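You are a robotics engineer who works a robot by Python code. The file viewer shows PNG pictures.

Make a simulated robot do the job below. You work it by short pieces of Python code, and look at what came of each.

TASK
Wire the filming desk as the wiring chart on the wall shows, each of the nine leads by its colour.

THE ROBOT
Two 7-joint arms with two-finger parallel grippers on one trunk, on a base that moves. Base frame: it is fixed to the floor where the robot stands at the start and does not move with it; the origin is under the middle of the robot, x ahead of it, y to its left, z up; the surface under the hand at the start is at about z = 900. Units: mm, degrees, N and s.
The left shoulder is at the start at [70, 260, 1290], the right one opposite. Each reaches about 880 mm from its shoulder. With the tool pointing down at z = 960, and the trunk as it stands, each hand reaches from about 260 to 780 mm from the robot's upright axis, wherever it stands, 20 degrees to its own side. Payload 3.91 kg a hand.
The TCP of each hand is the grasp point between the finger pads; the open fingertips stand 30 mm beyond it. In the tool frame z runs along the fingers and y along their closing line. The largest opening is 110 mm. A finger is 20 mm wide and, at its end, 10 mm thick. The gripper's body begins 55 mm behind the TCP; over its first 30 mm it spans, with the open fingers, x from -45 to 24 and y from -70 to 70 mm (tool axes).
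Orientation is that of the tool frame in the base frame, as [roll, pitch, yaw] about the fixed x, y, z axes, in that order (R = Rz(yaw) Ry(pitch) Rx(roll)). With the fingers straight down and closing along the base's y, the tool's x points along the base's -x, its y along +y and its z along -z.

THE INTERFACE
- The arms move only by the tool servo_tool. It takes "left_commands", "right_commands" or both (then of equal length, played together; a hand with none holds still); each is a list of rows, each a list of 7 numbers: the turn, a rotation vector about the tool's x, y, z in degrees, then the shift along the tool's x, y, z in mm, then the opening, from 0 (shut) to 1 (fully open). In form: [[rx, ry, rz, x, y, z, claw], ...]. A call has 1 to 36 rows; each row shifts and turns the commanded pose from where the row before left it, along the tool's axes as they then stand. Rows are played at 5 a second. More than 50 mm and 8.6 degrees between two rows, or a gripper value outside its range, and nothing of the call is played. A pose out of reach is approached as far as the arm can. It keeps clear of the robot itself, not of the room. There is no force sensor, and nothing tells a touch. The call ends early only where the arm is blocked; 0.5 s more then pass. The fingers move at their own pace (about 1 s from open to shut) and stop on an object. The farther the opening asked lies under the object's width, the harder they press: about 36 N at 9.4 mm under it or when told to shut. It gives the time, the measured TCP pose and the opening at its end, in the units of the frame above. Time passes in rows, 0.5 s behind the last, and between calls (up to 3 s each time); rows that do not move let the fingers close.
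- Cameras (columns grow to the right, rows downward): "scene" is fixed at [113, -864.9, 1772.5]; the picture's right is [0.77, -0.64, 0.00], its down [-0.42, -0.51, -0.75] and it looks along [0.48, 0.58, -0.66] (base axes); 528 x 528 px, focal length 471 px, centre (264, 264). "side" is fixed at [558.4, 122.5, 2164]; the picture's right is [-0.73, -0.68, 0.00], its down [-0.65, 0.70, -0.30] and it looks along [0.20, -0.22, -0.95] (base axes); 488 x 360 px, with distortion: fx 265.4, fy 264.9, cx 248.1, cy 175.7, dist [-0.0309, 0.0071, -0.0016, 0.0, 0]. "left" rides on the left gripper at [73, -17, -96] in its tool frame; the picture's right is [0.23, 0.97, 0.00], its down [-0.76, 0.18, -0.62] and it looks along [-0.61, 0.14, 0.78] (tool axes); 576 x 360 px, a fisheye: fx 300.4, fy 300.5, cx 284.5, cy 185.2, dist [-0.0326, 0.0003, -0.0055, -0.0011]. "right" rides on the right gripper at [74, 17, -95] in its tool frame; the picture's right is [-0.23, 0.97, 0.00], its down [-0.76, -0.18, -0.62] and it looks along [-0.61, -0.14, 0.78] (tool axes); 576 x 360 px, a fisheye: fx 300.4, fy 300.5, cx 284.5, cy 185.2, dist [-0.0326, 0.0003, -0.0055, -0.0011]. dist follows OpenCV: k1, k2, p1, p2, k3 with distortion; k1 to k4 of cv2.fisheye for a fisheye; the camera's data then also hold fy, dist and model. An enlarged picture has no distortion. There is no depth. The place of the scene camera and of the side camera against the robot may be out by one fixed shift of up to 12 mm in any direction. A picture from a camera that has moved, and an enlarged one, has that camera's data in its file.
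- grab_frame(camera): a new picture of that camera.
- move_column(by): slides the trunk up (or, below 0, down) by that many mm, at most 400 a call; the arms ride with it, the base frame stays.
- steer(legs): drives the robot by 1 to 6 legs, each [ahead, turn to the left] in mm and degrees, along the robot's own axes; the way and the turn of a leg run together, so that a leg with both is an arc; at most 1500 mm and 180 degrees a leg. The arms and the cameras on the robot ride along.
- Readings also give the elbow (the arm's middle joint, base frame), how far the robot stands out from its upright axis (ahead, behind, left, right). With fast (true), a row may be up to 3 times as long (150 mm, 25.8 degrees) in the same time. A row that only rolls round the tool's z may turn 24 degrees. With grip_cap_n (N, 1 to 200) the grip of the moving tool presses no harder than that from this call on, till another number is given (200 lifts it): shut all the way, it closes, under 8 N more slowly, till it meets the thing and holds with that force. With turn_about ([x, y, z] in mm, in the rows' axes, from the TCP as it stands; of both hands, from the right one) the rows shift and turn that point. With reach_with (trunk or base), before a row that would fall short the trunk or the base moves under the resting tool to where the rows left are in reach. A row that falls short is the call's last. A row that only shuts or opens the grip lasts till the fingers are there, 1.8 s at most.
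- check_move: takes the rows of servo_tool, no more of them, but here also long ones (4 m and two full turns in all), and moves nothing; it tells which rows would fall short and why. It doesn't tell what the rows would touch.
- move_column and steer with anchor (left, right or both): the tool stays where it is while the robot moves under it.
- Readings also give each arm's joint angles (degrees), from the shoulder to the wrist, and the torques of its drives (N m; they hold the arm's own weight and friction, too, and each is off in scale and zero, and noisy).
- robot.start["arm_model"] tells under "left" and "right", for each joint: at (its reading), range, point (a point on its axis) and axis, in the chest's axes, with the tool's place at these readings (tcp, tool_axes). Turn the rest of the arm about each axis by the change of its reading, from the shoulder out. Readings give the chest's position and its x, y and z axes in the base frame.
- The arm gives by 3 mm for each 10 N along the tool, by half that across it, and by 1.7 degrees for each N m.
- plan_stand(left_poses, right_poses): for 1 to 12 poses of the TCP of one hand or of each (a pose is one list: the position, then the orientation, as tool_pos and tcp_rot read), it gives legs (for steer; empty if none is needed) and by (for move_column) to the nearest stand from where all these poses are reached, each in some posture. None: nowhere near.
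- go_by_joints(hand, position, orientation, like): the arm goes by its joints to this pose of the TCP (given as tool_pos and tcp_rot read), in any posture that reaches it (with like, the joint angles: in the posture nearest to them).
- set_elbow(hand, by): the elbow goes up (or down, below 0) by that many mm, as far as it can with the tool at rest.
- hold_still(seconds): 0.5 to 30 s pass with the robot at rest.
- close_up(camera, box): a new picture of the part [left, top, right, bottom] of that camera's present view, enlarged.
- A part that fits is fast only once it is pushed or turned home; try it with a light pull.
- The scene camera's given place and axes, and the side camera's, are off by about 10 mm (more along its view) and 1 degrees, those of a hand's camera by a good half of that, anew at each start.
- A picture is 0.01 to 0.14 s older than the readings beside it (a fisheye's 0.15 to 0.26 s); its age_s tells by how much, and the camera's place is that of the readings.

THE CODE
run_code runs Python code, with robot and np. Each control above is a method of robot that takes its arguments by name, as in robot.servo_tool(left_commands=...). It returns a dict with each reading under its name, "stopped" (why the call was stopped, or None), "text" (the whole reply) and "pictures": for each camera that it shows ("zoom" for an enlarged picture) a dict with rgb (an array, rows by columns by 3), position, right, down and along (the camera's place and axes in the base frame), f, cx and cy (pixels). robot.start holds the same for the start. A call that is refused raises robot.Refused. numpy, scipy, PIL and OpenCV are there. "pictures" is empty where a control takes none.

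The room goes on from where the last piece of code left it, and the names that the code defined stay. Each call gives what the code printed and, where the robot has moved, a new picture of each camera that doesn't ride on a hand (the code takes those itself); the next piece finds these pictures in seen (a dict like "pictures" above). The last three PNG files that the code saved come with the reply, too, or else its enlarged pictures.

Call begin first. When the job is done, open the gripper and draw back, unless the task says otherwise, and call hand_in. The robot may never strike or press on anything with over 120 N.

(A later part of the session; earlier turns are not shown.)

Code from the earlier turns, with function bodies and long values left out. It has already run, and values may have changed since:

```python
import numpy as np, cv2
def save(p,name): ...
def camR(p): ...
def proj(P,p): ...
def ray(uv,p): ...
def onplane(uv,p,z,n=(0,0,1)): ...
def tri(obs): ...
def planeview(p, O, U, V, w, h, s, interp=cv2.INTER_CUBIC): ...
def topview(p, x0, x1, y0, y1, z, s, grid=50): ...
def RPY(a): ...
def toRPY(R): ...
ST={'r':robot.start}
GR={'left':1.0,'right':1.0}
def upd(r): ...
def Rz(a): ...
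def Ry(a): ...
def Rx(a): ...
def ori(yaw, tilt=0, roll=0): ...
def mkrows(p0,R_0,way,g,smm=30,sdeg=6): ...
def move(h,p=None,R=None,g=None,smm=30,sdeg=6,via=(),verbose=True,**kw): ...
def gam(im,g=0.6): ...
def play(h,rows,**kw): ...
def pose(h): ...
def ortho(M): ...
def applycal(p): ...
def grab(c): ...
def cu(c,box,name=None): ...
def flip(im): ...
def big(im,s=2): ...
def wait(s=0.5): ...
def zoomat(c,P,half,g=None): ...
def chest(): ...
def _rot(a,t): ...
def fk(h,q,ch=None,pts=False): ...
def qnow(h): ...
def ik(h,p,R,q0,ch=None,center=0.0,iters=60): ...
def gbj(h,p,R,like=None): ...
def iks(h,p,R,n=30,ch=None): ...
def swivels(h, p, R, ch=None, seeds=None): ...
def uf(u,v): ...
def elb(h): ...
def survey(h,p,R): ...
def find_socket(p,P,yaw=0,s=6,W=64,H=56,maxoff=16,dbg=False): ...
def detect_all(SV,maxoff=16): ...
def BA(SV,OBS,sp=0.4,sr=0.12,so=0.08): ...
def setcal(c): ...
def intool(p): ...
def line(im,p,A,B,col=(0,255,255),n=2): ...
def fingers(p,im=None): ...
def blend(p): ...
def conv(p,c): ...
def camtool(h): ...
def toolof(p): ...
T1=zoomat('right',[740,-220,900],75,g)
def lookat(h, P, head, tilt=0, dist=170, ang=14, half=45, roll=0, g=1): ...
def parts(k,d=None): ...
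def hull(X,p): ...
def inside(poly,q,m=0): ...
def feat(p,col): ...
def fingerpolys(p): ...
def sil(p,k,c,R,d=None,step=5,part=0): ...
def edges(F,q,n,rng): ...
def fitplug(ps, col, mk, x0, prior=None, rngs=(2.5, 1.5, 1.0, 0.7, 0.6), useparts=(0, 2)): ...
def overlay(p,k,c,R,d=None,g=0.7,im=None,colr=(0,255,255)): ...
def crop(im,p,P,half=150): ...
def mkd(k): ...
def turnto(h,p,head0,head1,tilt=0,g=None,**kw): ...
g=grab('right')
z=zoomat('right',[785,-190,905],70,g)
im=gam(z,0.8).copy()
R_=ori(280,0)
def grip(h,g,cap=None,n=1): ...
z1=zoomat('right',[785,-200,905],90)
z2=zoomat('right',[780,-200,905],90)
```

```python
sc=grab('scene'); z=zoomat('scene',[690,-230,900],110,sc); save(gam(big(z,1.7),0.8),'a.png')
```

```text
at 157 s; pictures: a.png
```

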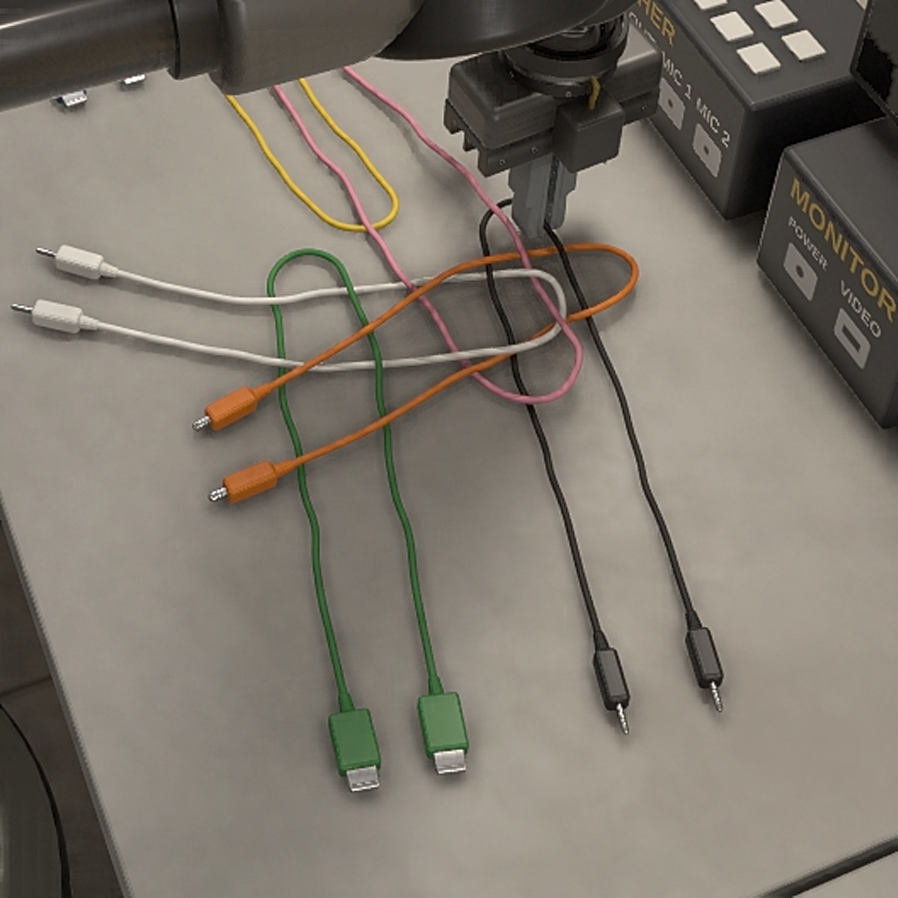

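```python
R_=ori(272,0)
via=[(np.array([786+(4 if i%2 else -4),-130+5*i,935]),R_) for i in range(1,14)]
move('right',[786,-60,935],R_,via=via,smm=12)
sc=grab('scene'); z=zoomat('scene',[690,-190,900],110,sc); save(gam(big(z,1.7),0.8),'a.png')
```

```text
right at [788.  -60.6 935.4] err [ 2.  -0.6  0.4] [0.1 0.  0.4] gap 3.5 q [93.0, -2.1, -122.2, 63.8, -61.6, 16.4, -113.2]
at 160 s; pictures: scene, side, a.png
```

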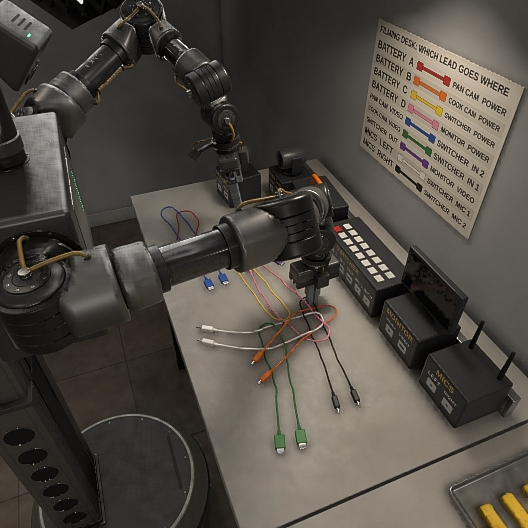

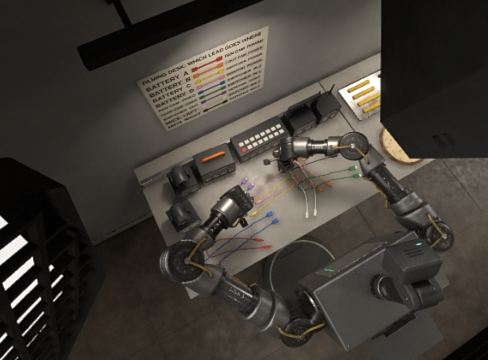

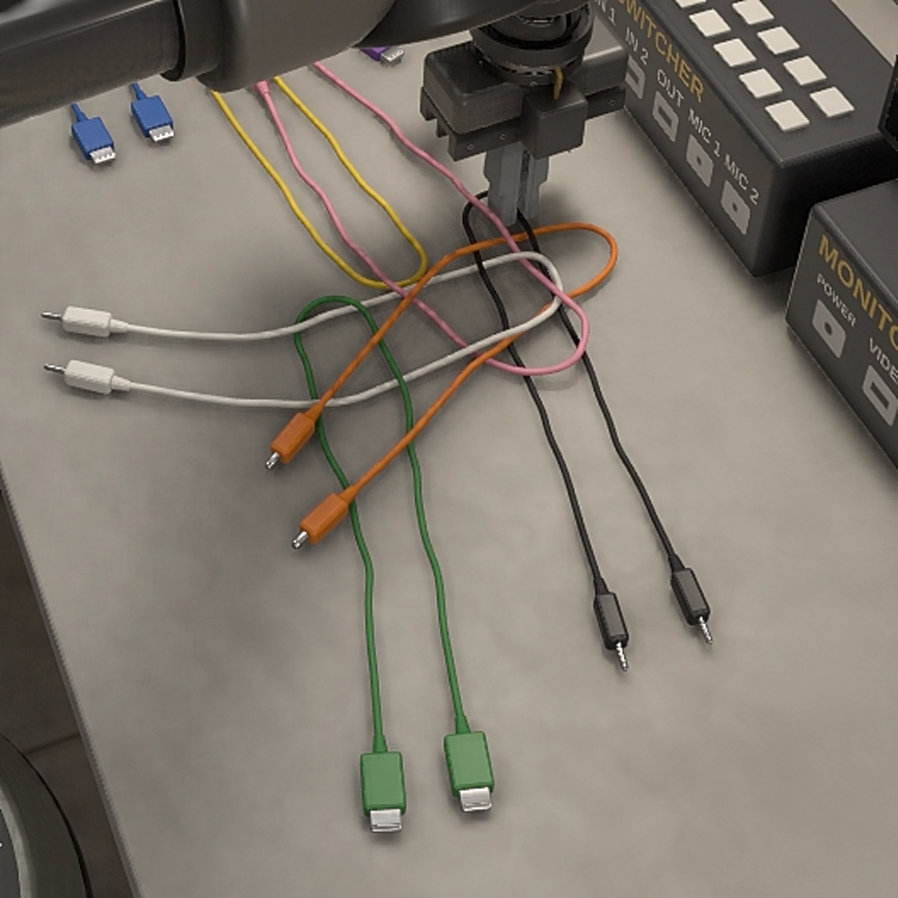

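```python
grip('right',14/110)
p0,_=pose('right'); move('right',p0+[0,0,70],smm=15)
turnto('right',[670,-150,1060],272,20,tilt=-8,g=1); wait()
g=grab('right'); T3=zoomat('right',[745,-110,900],105,g); save(gam(topview(T3,650,860,-230,0,906,4,10),0.8),'a.png')
```

```text
right gap 13.5 [788.42 -60.45 935.9 ]
right at [ 787.9  -58.1 1005.7] err [-0.5  2.4 -0.2] [ 0.  -0.1  0. ] gap 13.5 q [100.3, -0.6, -118.8, 68.5, -66.3, 19.9, -111.2]
right at [ 670.3 -152.8 1059.7] err [ 0.3 -2.8 -0.3] [0.4 0.1 0. ] gap 109.7 q [108.5, 17.7, -114.1, 104.7, -71.1, 19.8, 154.5]
at 170 s; pictures: scene, side, a.png
```

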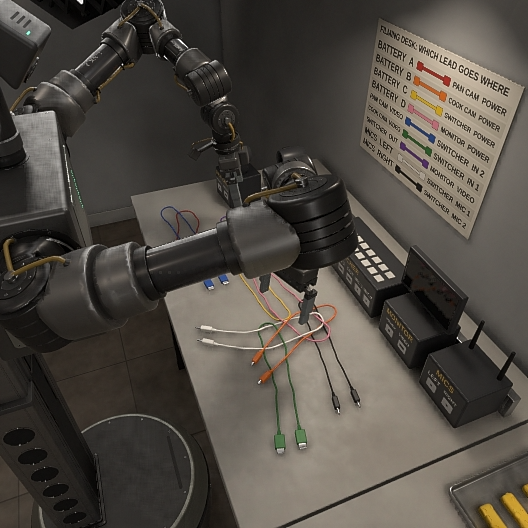

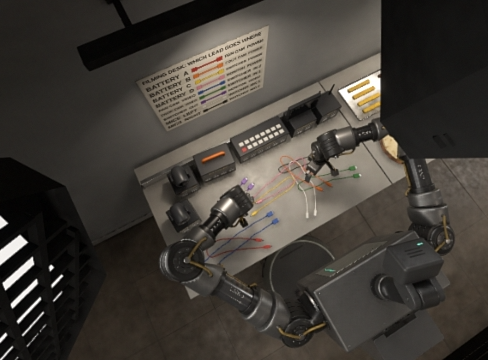

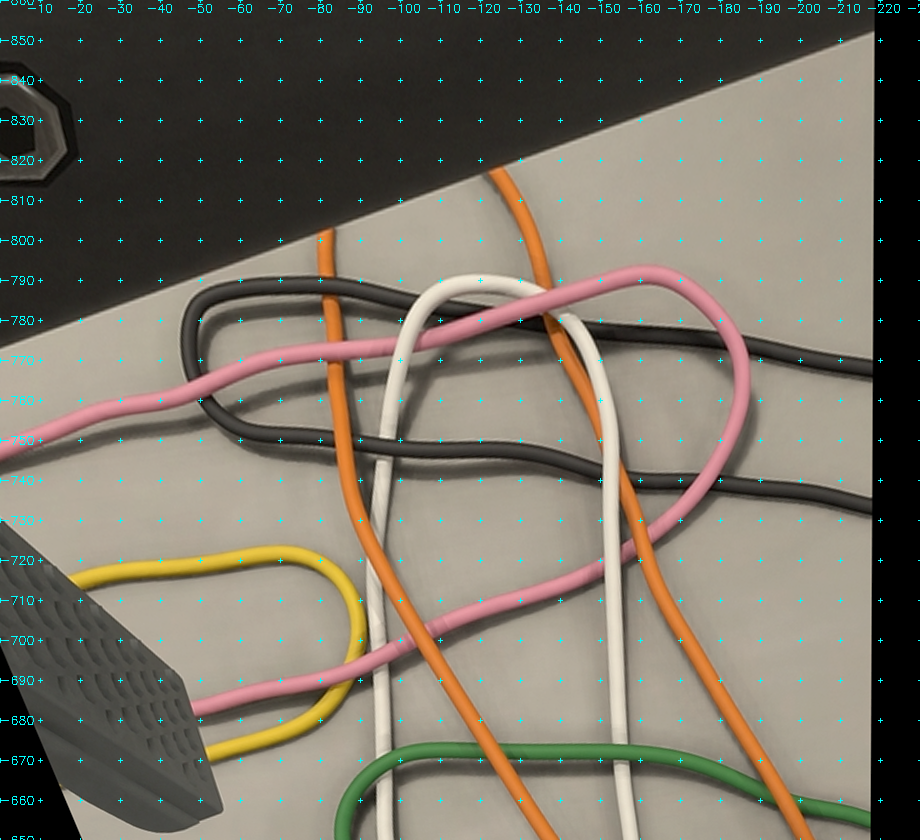

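```python
def foot(z,h,p,R,gap,im=None):
    im=gam(z,0.8).copy() if im is None else im
    for s in(-1,1):
        C=[np.asarray(p)+R@[x,s*y,30] for x,y in[(-10,gap/2),(10,gap/2),(10,gap/2+10),(-10,gap/2+10),(-10,gap/2)]]
        for a,b in zip(C,C[1:]): line(im,z,a,b)
    return im
for P_,R_ in [([788,-52,928],ori(-90,30)),([788,60,945],ori(-90,30))]:
    print([ (o[0].round(),round(o[1])) for o in swivels('left',P_,R_) if o[1]>0][:3])
pR=np.array([758.5,-150,932.5]); RR=ori(10,0)
move('right',pR+[0,0,50],RR,g=20/110); wait()
z=zoomat('right',[758,-150,905],60); save(flip(foot(z,'right',pR,RR,20)),'a.png')
```

```text
[(array([  94.,   -3., -140.,   68.,  -11.,   24.,   91.]), 7), (array([  89.,    1., -125.,   66.,  -27.,   21.,   79.]), 22), (array([  84.,    3., -110.,   64.,  -41.,   16.,   67.]), 26)]
[(array([  98.,   11., -140.,   80.,  -12.,   23.,   82.]), 7), (array([  93.,   16., -125.,   78.,  -28.,   21.,   72.]), 22), (array([  86.,   18., -110.,   76.,  -42.,   16.,   63.]), 37)]
right at [ 756.8 -149.4  980.4] err [-1.7  0.6 -2.1] [-0. -0. -0.] gap 94.8 q [98.6, 14.5, -117.5, 85.6, -65.3, 10.1, 151.2]
at 173 s; pictures: scene, side, a.png
```

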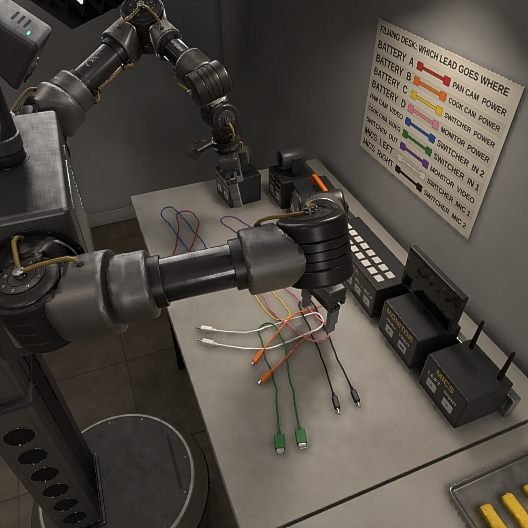

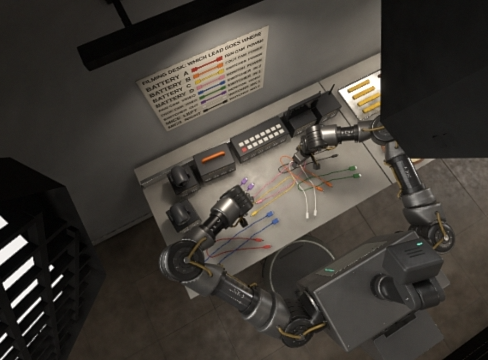

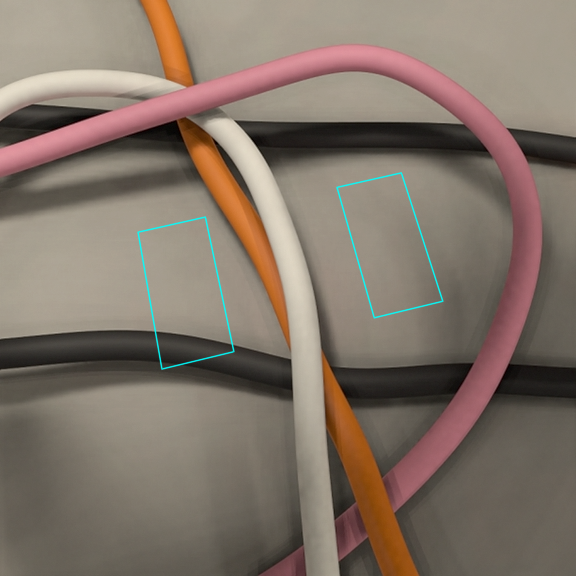

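```python
grip('right',18/110,cap=200)
pR=np.array([762.5,-149,933]); RR=ori(2,0)
move('right',pR+[0,0,20],RR,smm=12); move('right',pR,RR,smm=6)
z1=zoomat('right',[758,-150,905],70)
grip('right',0,cap=12,n=2)
tip=pR+[0,0,-30]+[0,0,22]; R2=ori(2,0,15)
print(R2[:,2])
move('right',tip-30*R2[:,2],R2,smm=6,sdeg=4)
z2=zoomat('right',tip,110); save(np.hstack([gam(flip(z1),.8),gam(flip(z2),.8)]),'a.png')
```

```text
right gap 17.7 [ 756.14 -148.65  981.2 ]
right at [ 764.6 -151.7  953.2] err [ 2.1 -2.7  0.2] [ 0.4 -0.1  0.1] gap 17.7 q [94.7, 14.0, -117.0, 81.4, -64.8, 8.3, 155.8]
right at [ 763.3 -148.   934.2] err [0.8 1.  1.2] [-0.3 -0.4  0.2] gap 17.7 q [92.6, 13.0, -117.5, 79.9, -64.0, 6.6, 155.6]
right gap 3.6 [ 762.94 -147.54  934.1 ]
[-0.01  0.26 -0.97]
right at [ 763.3 -158.2  953.7] err [ 0.6 -1.4 -0.3] [-0.3  0.3  0.1] gap 3.3 q [91.4, 24.1, -111.6, 84.6, -56.7, 11.0, 150.2]
at 181 s; pictures: scene, side, a.png
```

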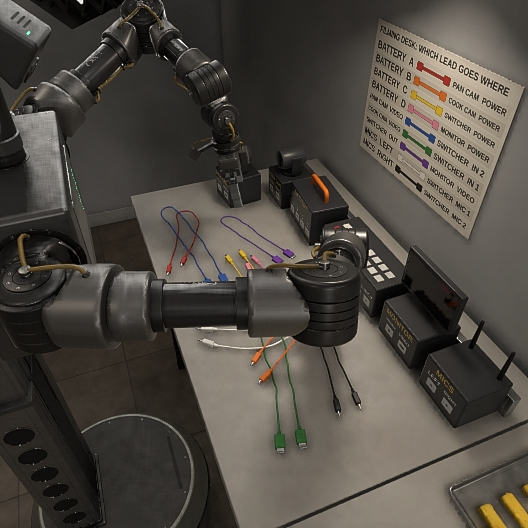

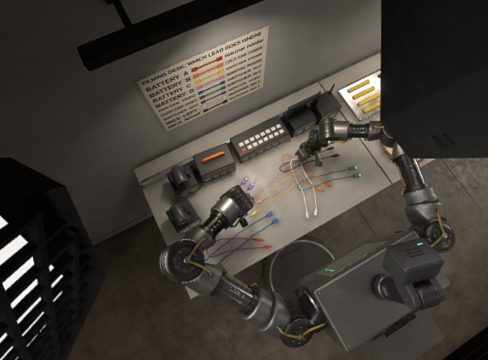

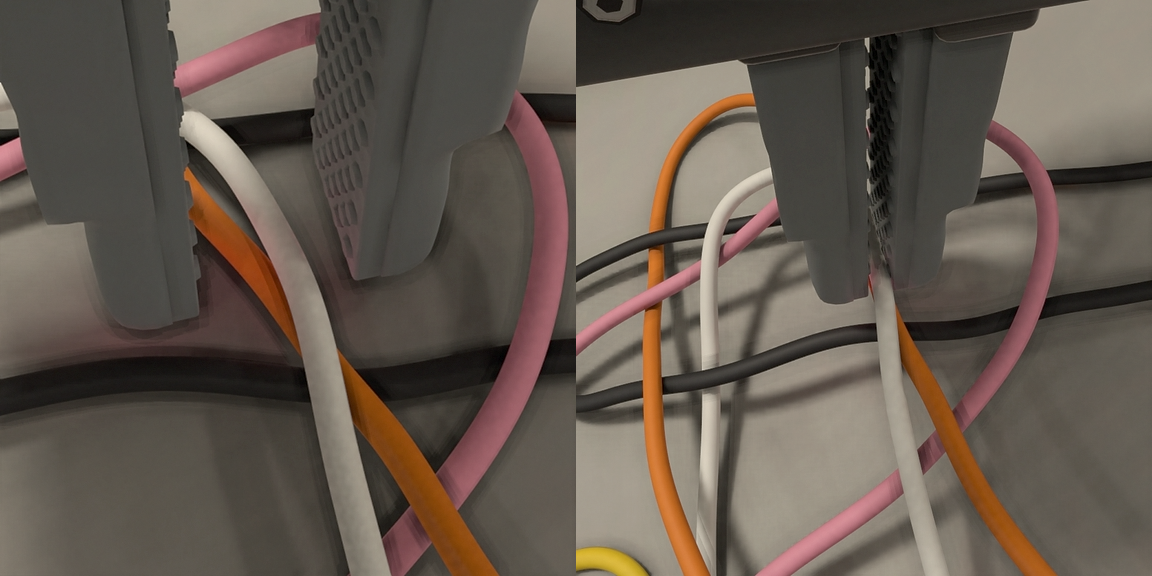

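```python
grip('left',14/110,cap=200)
move('left',[780,20,1000],ori(-90,30))
move('left',[785,-15,975],ori(-90,30)); wait(); print(elb('left'))
zl=zoomat('left',[780,-65,912],60); 
zr=zoomat('right',[780,-70,912],70)
save(np.hstack([gam(flip(zl),.8),gam(flip(zr),.8)]),'a.png')
save(np.hstack([gam(topview(z,730,830,-120,-20,912,5,10),.8) for z in (zl,zr)]),'b.png')
```

```text
left gap 13.5 [ 695.35  228.76 1100.1 ]
left at [ 782.    18.8 1001.4] err [ 2.  -1.2  1.4] [-0.1  0.1 -0.1] gap 13.5 q [98.5, 13.7, -120.4, 82.2, -32.8, 20.5, 78.0]
left at [782.9 -14.1 974.4] err [-2.1  0.9 -0.6] [-0.1 -0.2  0. ] gap 13.5 q [94.7, 8.7, -119.9, 77.0, -32.3, 19.2, 77.8]
[ 640.  290. 1304.]
at 186 s; pictures: scene, side, a.png, b.png
```

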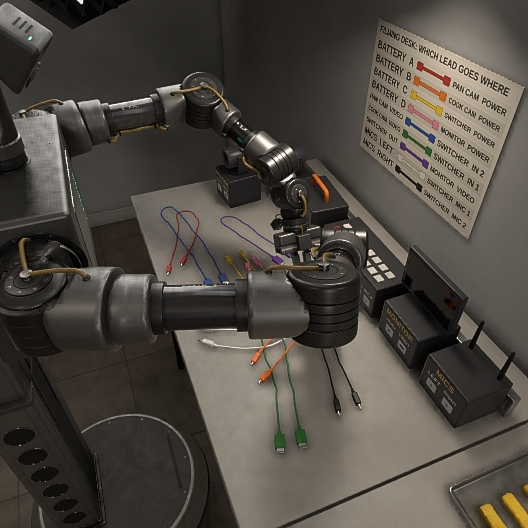

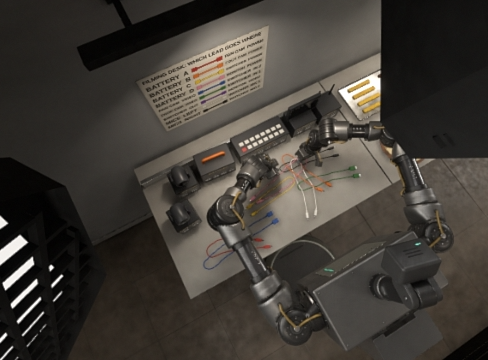

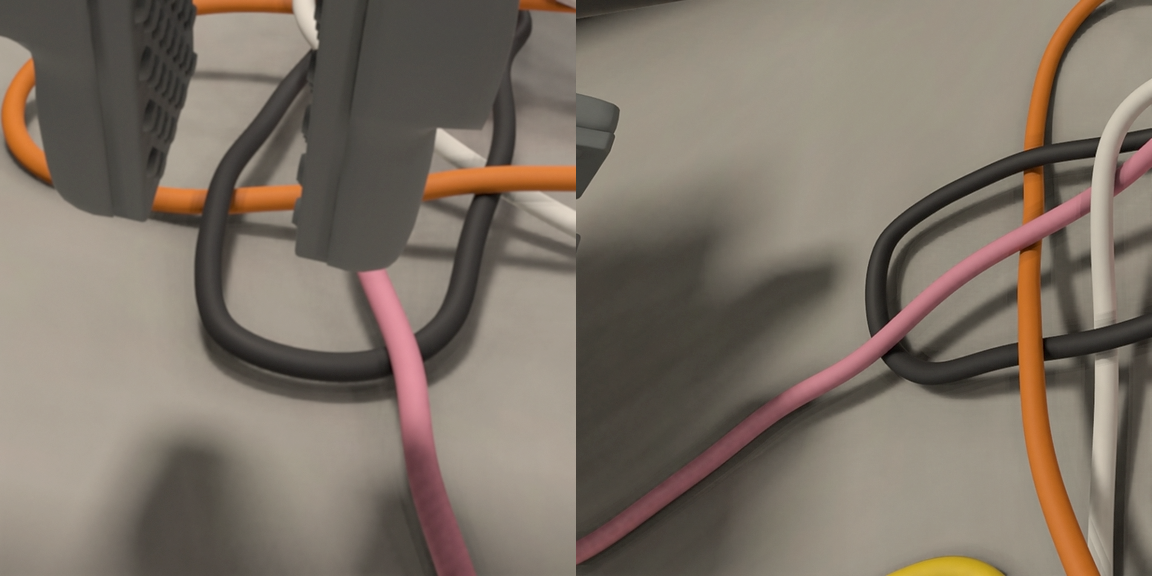

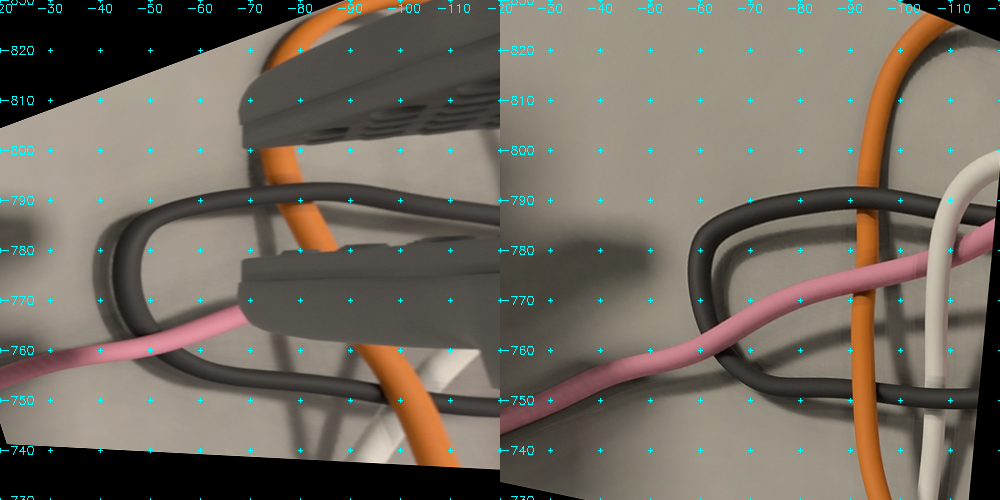

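```python
def tipmove(h,tip,R,**kw): return move(h,np.asarray(tip,float)-30*R[:,2],R,**kw)
RL=ori(-90,20)
tipmove('left',[791.5,-70,930],RL,smm=12); tipmove('left',[791.5,-73,915],RL,smm=6); tipmove('left',[791.5,-74,905.3],RL,smm=5)
z1=zoomat('right',[780,-80,912],80)
grip('left',0,cap=10,n=2)
tipmove('left',[798,-30,912],RL,smm=6)
z2=zoomat('right',[780,-110,912],130)
save(np.hstack([gam(flip(z1),.8),gam(flip(z2),.8)]),'a.png')
```

```text
left at [794.3 -60.5 957. ] err [ 2.8 -0.7 -1.2] [-0.   0.3 -0.1] gap 13.5 q [94.2, -5.8, -123.8, 61.5, -40.2, 24.8, 79.1]
left at [790.2 -62.3 942.7] err [-1.3  0.5 -0.5] [-0.1 -0.1 -0.3] gap 13.5 q [92.7, -6.0, -123.8, 61.4, -39.5, 23.1, 78.8]
left at [794.4 -65.1 936.3] err [ 2.9 -1.4  2.8] [-0.1 -0.3  0.4] gap 13.5 q [91.4, -7.1, -125.6, 59.3, -37.9, 23.5, 79.3]
left gap 3.3 [792.35 -64.94 935.2 ]
left at [797.5 -19.7 939.7] err [-0.5  0.1 -0.5] [ 0.2 -0.2 -0. ] gap 3.3 q [92.6, -1.1, -125.4, 64.9, -38.0, 22.2, 76.7]
at 194 s; pictures: scene, side, a.png
```

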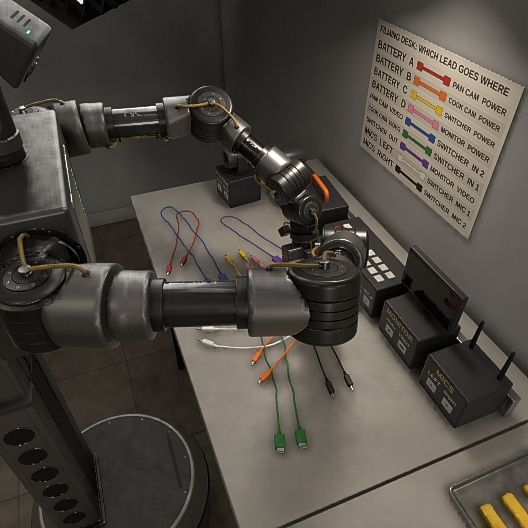

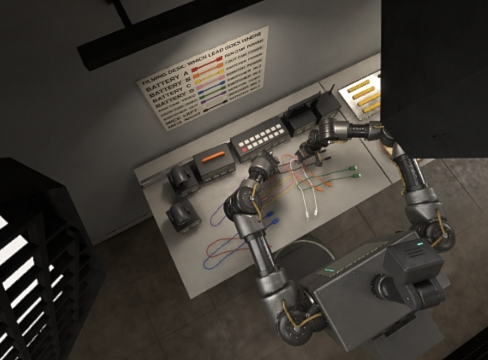

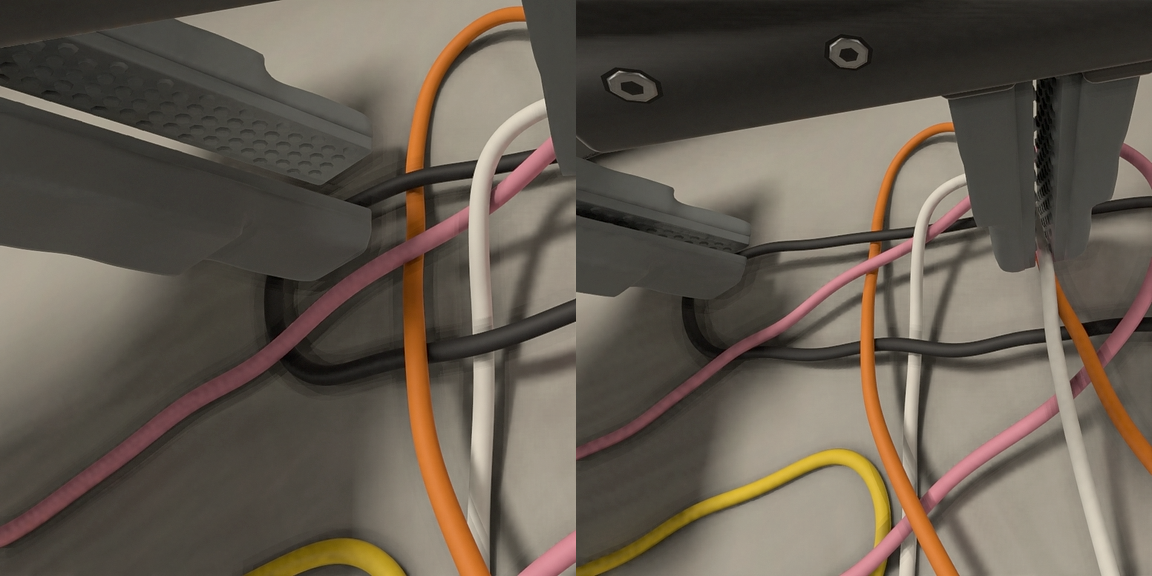

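```python
tipmove('left',[805,45,914],RL,smm=8)
z2=zoomat('right',[770,-150,912],170)
sc=grab('scene'); z=zoomat('scene',[740,-190,900],70,sc)
save(np.hstack([gam(flip(z2),.8),cv2.resize(gam(z,.8),(576,576))]),'a.png')
```

```text
left at [803.9  54.8 942.7] err [-1.1 -0.5  0.5] [ 0.1  0.1 -0.2] gap 3.3 q [93.9, 8.3, -125.7, 70.6, -38.0, 22.2, 71.6]
at 196 s; pictures: scene, side, a.png
```

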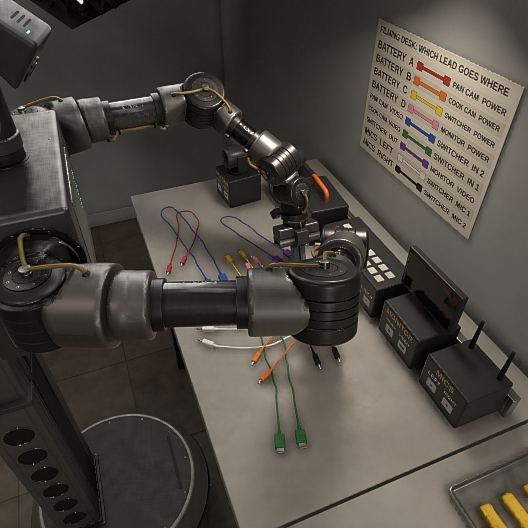

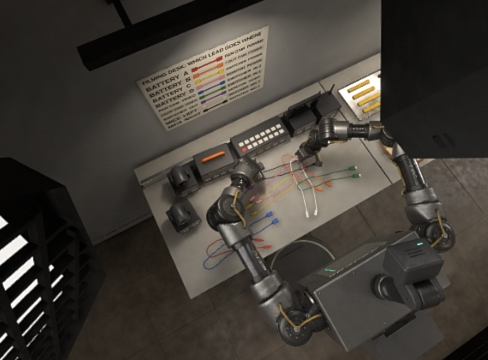

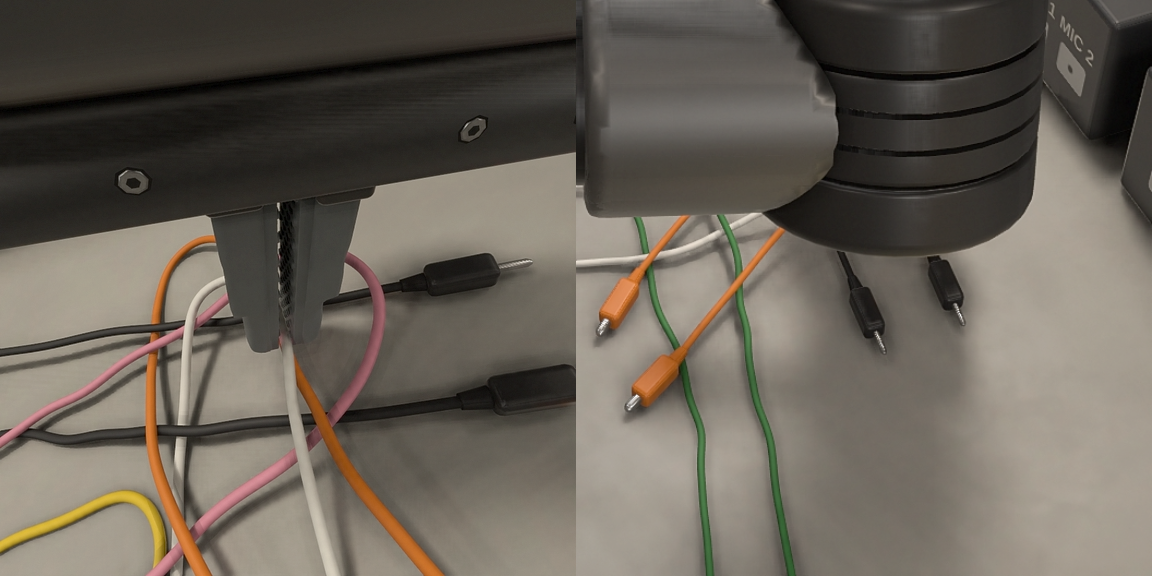

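```python
grip('left',14/110,cap=200)
tipmove('left',[805,40,945],RL,smm=12,verbose=False)
tipmove('left',[795,-20,945],RL,smm=15); wait()
zl=zoomat('left',[790,-60,905],70); zr=zoomat('right',[790,-60,905],70)
save(np.hstack([gam(topview(z,740,830,-110,-10,904,5,10),.8) for z in (zl,zr)]),'b.png')
```

```text
left gap 14.6 [804.3   54.42 942.6 ]
left at [795.6  -7.6 973.8] err [0.6 2.1 0.6] [-0.3  0.4  0.4] gap 14.6 q [95.2, 2.4, -121.3, 68.8, -41.9, 22.2, 76.1]
at 200 s; pictures: scene, side, b.png
```

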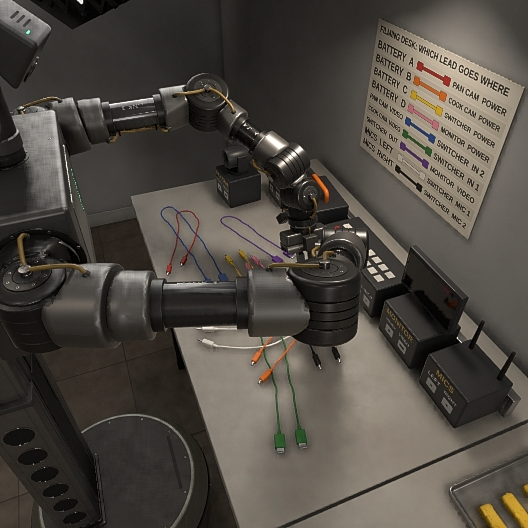

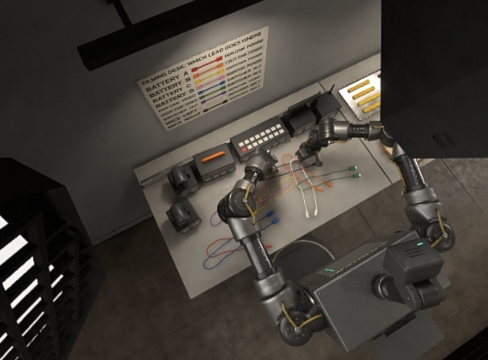

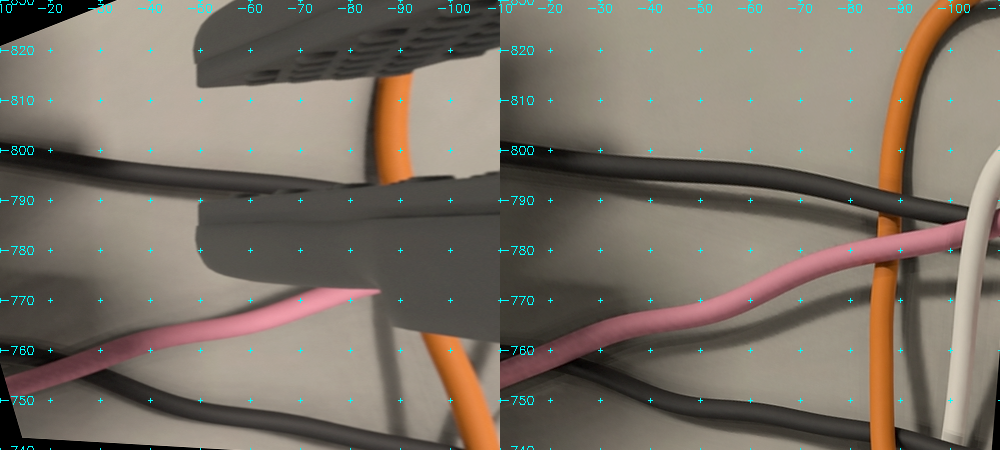

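```python
tipmove('left',[794.5,-52,915],RL,smm=8)
for i in range(4):
    r=wait(0.5); print('  ',pose('left')[0],pose('right')[0],chest()[0])
tipmove('left',[794.5,-54,905],RL,smm=4)
for i in range(2):
    r=wait(0.5); print('  ',pose('left')[0],pose('right')[0],chest()[0])
grip('left',0,cap=10,n=2)
tipmove('left',[815,15,922],RL,smm=6)
z1=zoomat('right',[770,-140,912],150)
tipmove('left',[820,55,930],RL,smm=5)
z2=zoomat('right',[770,-140,912],150)
save(np.hstack([gam(flip(z1),.8),gam(flip(z2),.8)]),'a.png')
```

```text
left at [792.6 -43.2 943.9] err [-1.9 -1.5  0.7] [-0.1 -0.2 -0.1] gap 14.6 q [91.3, -3.3, -121.9, 62.4, -41.4, 21.3, 75.6]
   [792.67 -43.21 944.  ] [ 762.07 -157.85  953.3 ] [ 191.22   -0.76 1297.1 ]
   [792.77 -43.18 944.1 ] [ 762.07 -157.85  953.3 ] [ 191.22   -0.76 1297.1 ]
   [792.77 -43.18 944.1 ] [ 762.07 -157.85  953.3 ] [ 191.22   -0.76 1297.1 ]
   [792.77 -43.18 944.1 ] [ 762.07 -157.85  953.3 ] [ 191.22   -0.76 1297.1 ]
left at [794.6 -43.5 932.7] err [ 0.1  0.2 -0.5] [ 0.5  0.1 -0. ] gap 14.6 q [90.1, -4.4, -122.7, 59.9, -41.4, 22.1, 74.8]
   [794.51 -43.34 932.7 ] [ 762.07 -157.85  953.3 ] [ 191.19   -0.67 1297.1 ]
   [794.51 -43.34 932.7 ] [ 762.07 -157.85  953.3 ] [ 191.22   -0.76 1297.1 ]
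left gap 3.5 [794.73 -43.37 932.7 ]
left at [815.7  24.3 947.4] err [ 0.7 -1.  -2.8] [-0.4 -0.1  0.3] gap 3.5 q [92.2, 4.5, -122.2, 64.2, -41.5, 23.4, 70.2]
left at [820.9  66.8 957.8] err [ 0.9  1.6 -0.4] [-0.1 -0.3 -0.2] gap 3.5 q [93.9, 9.4, -122.4, 67.3, -42.3, 24.0, 67.2]
at 213 s; pictures: scene, side, a.png
```

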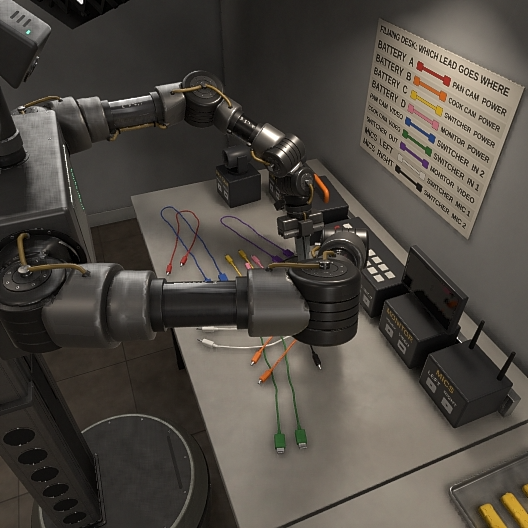

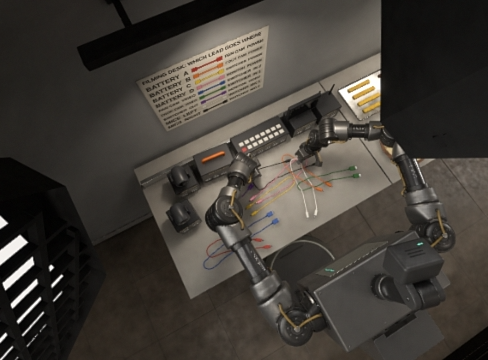

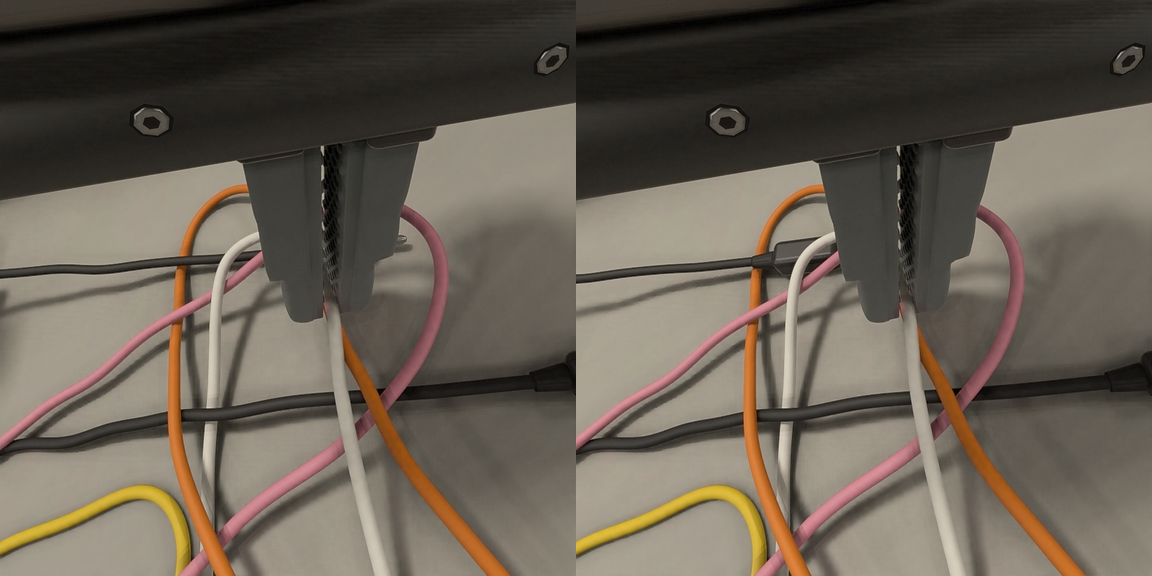

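```python
tipmove('left',[822,90,945],RL,smm=5)
z1=zoomat('right',[770,-90,912],150)
tipmove('left',[820,135,935],RL,smm=6)
z2=zoomat('right',[770,-60,912],170)
save(np.hstack([gam(flip(z1),.8),gam(flip(z2),.8)]),'a.png')
```

```text
left at [819.5  96.8 973.2] err [-2.5 -3.4  0. ] [ 0.2  0.3 -0.5] gap 3.5 q [95.9, 13.0, -122.7, 69.5, -43.7, 25.7, 65.1]
left at [812.9 129.5 970.9] err [ -7.1 -15.7   7.7] [ 2.5 -2.4 -2.4] gap 3.5 q [96.7, 17.2, -123.8, 74.1, -43.6, 21.8, 61.6]
at 217 s; pictures: scene, side, a.png
```

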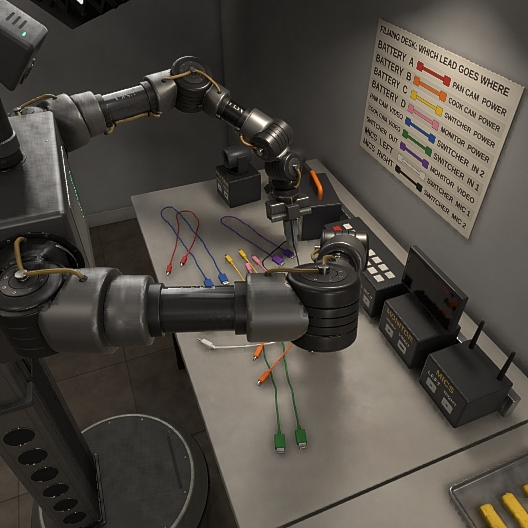

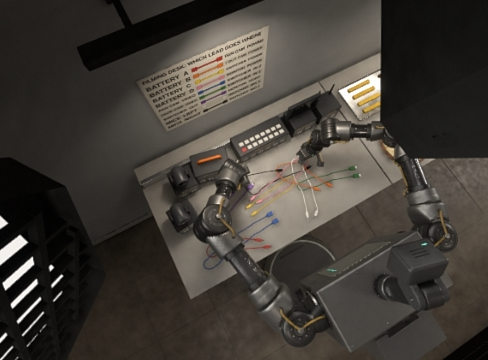

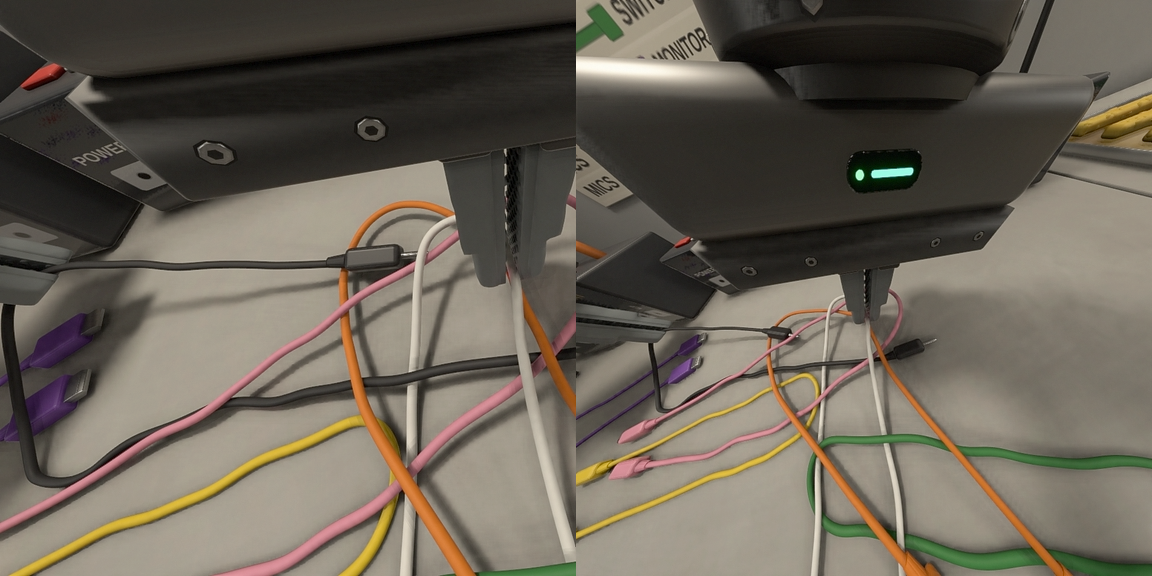

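```python
sc=grab('scene'); z=zoomat('scene',[900,180,970],60,sc)
sd=grab('side'); z2=zoomat('side',[900,200,970],40,sd)
save(gam(big(z,1.5)),'a.png'); save(gam(big(z2,1.5)),'b.png')
print(ST['r']['left_joint torques'])
```

```text
[23.35, 18.96, -3.51, -11.22, -4.2, -3.43, 1.24]
at 217 s; pictures: a.png, b.png
```

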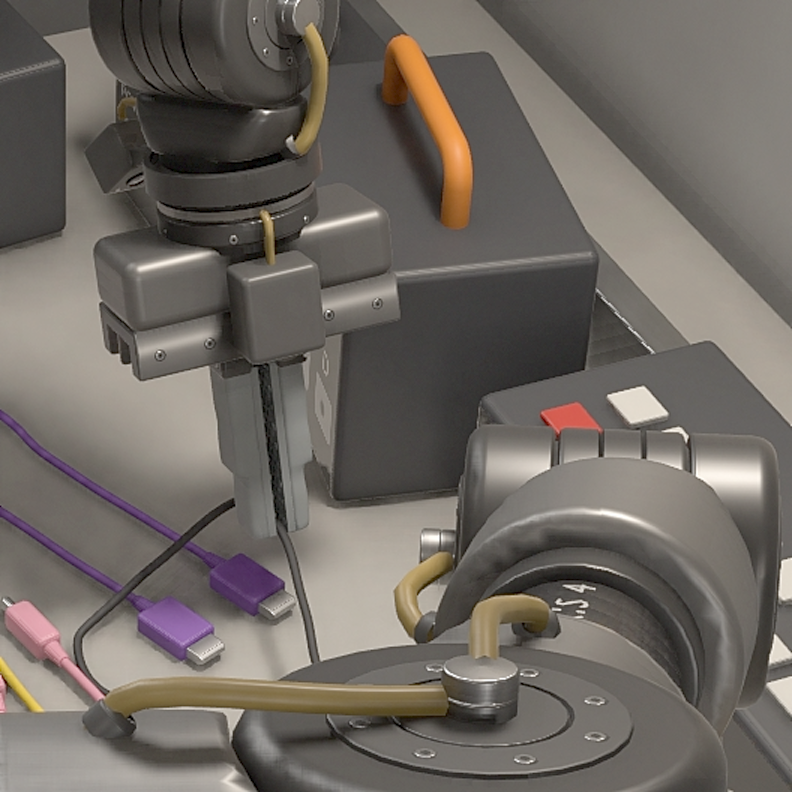

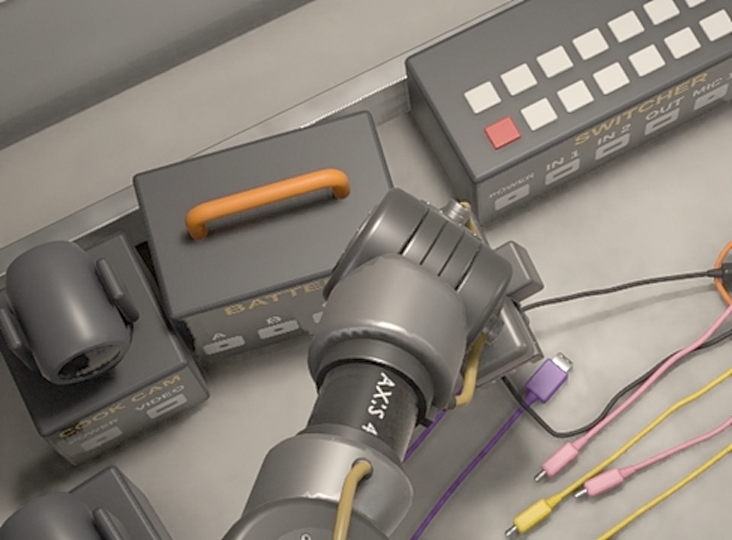

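```python
def rel(h,d,smm=4,dR=None,**kw):
    p0,R_=pose(h); return move(h,p0+np.asarray(d,float),R_ if dR is None else dR@R_,smm=smm,**kw)
rel('left',[-10,-16,14],smm=2); print(ST['r']['left_joint torques'])
rel('left',[-22,-4,6],smm=3); print(ST['r']['left_joint torques'])
sd=grab('side'); z2=zoomat('side',[900,200,970],40,sd); save(gam(big(z2,1.5)),'b.png')
z1=zoomat('right',[770,-90,912],130); save(gam(flip(z1),.8),'a.png')
```

```text
left at [813.2 131.6 980.6] err [10.3 18.1 -4.3] [-2.4  2.5  3.2] gap 3.5 q [96.9, 18.6, -121.4, 74.9, -44.6, 23.3, 64.5]
[24.8, 0.56, 7.54, -1.48, 0.36, 0.18, -0.2]
left at [788.9 127.5 983.9] err [-2.3 -0.1 -2.7] [ 0.  -0.1 -0.1] gap 3.5 q [97.6, 21.0, -119.8, 82.0, -45.3, 19.3, 67.3]
[23.76, 0.36, 8.14, -1.09, 0.53, 0.17, -0.19]
at 222 s; pictures: scene, side, b.png, a.png
```

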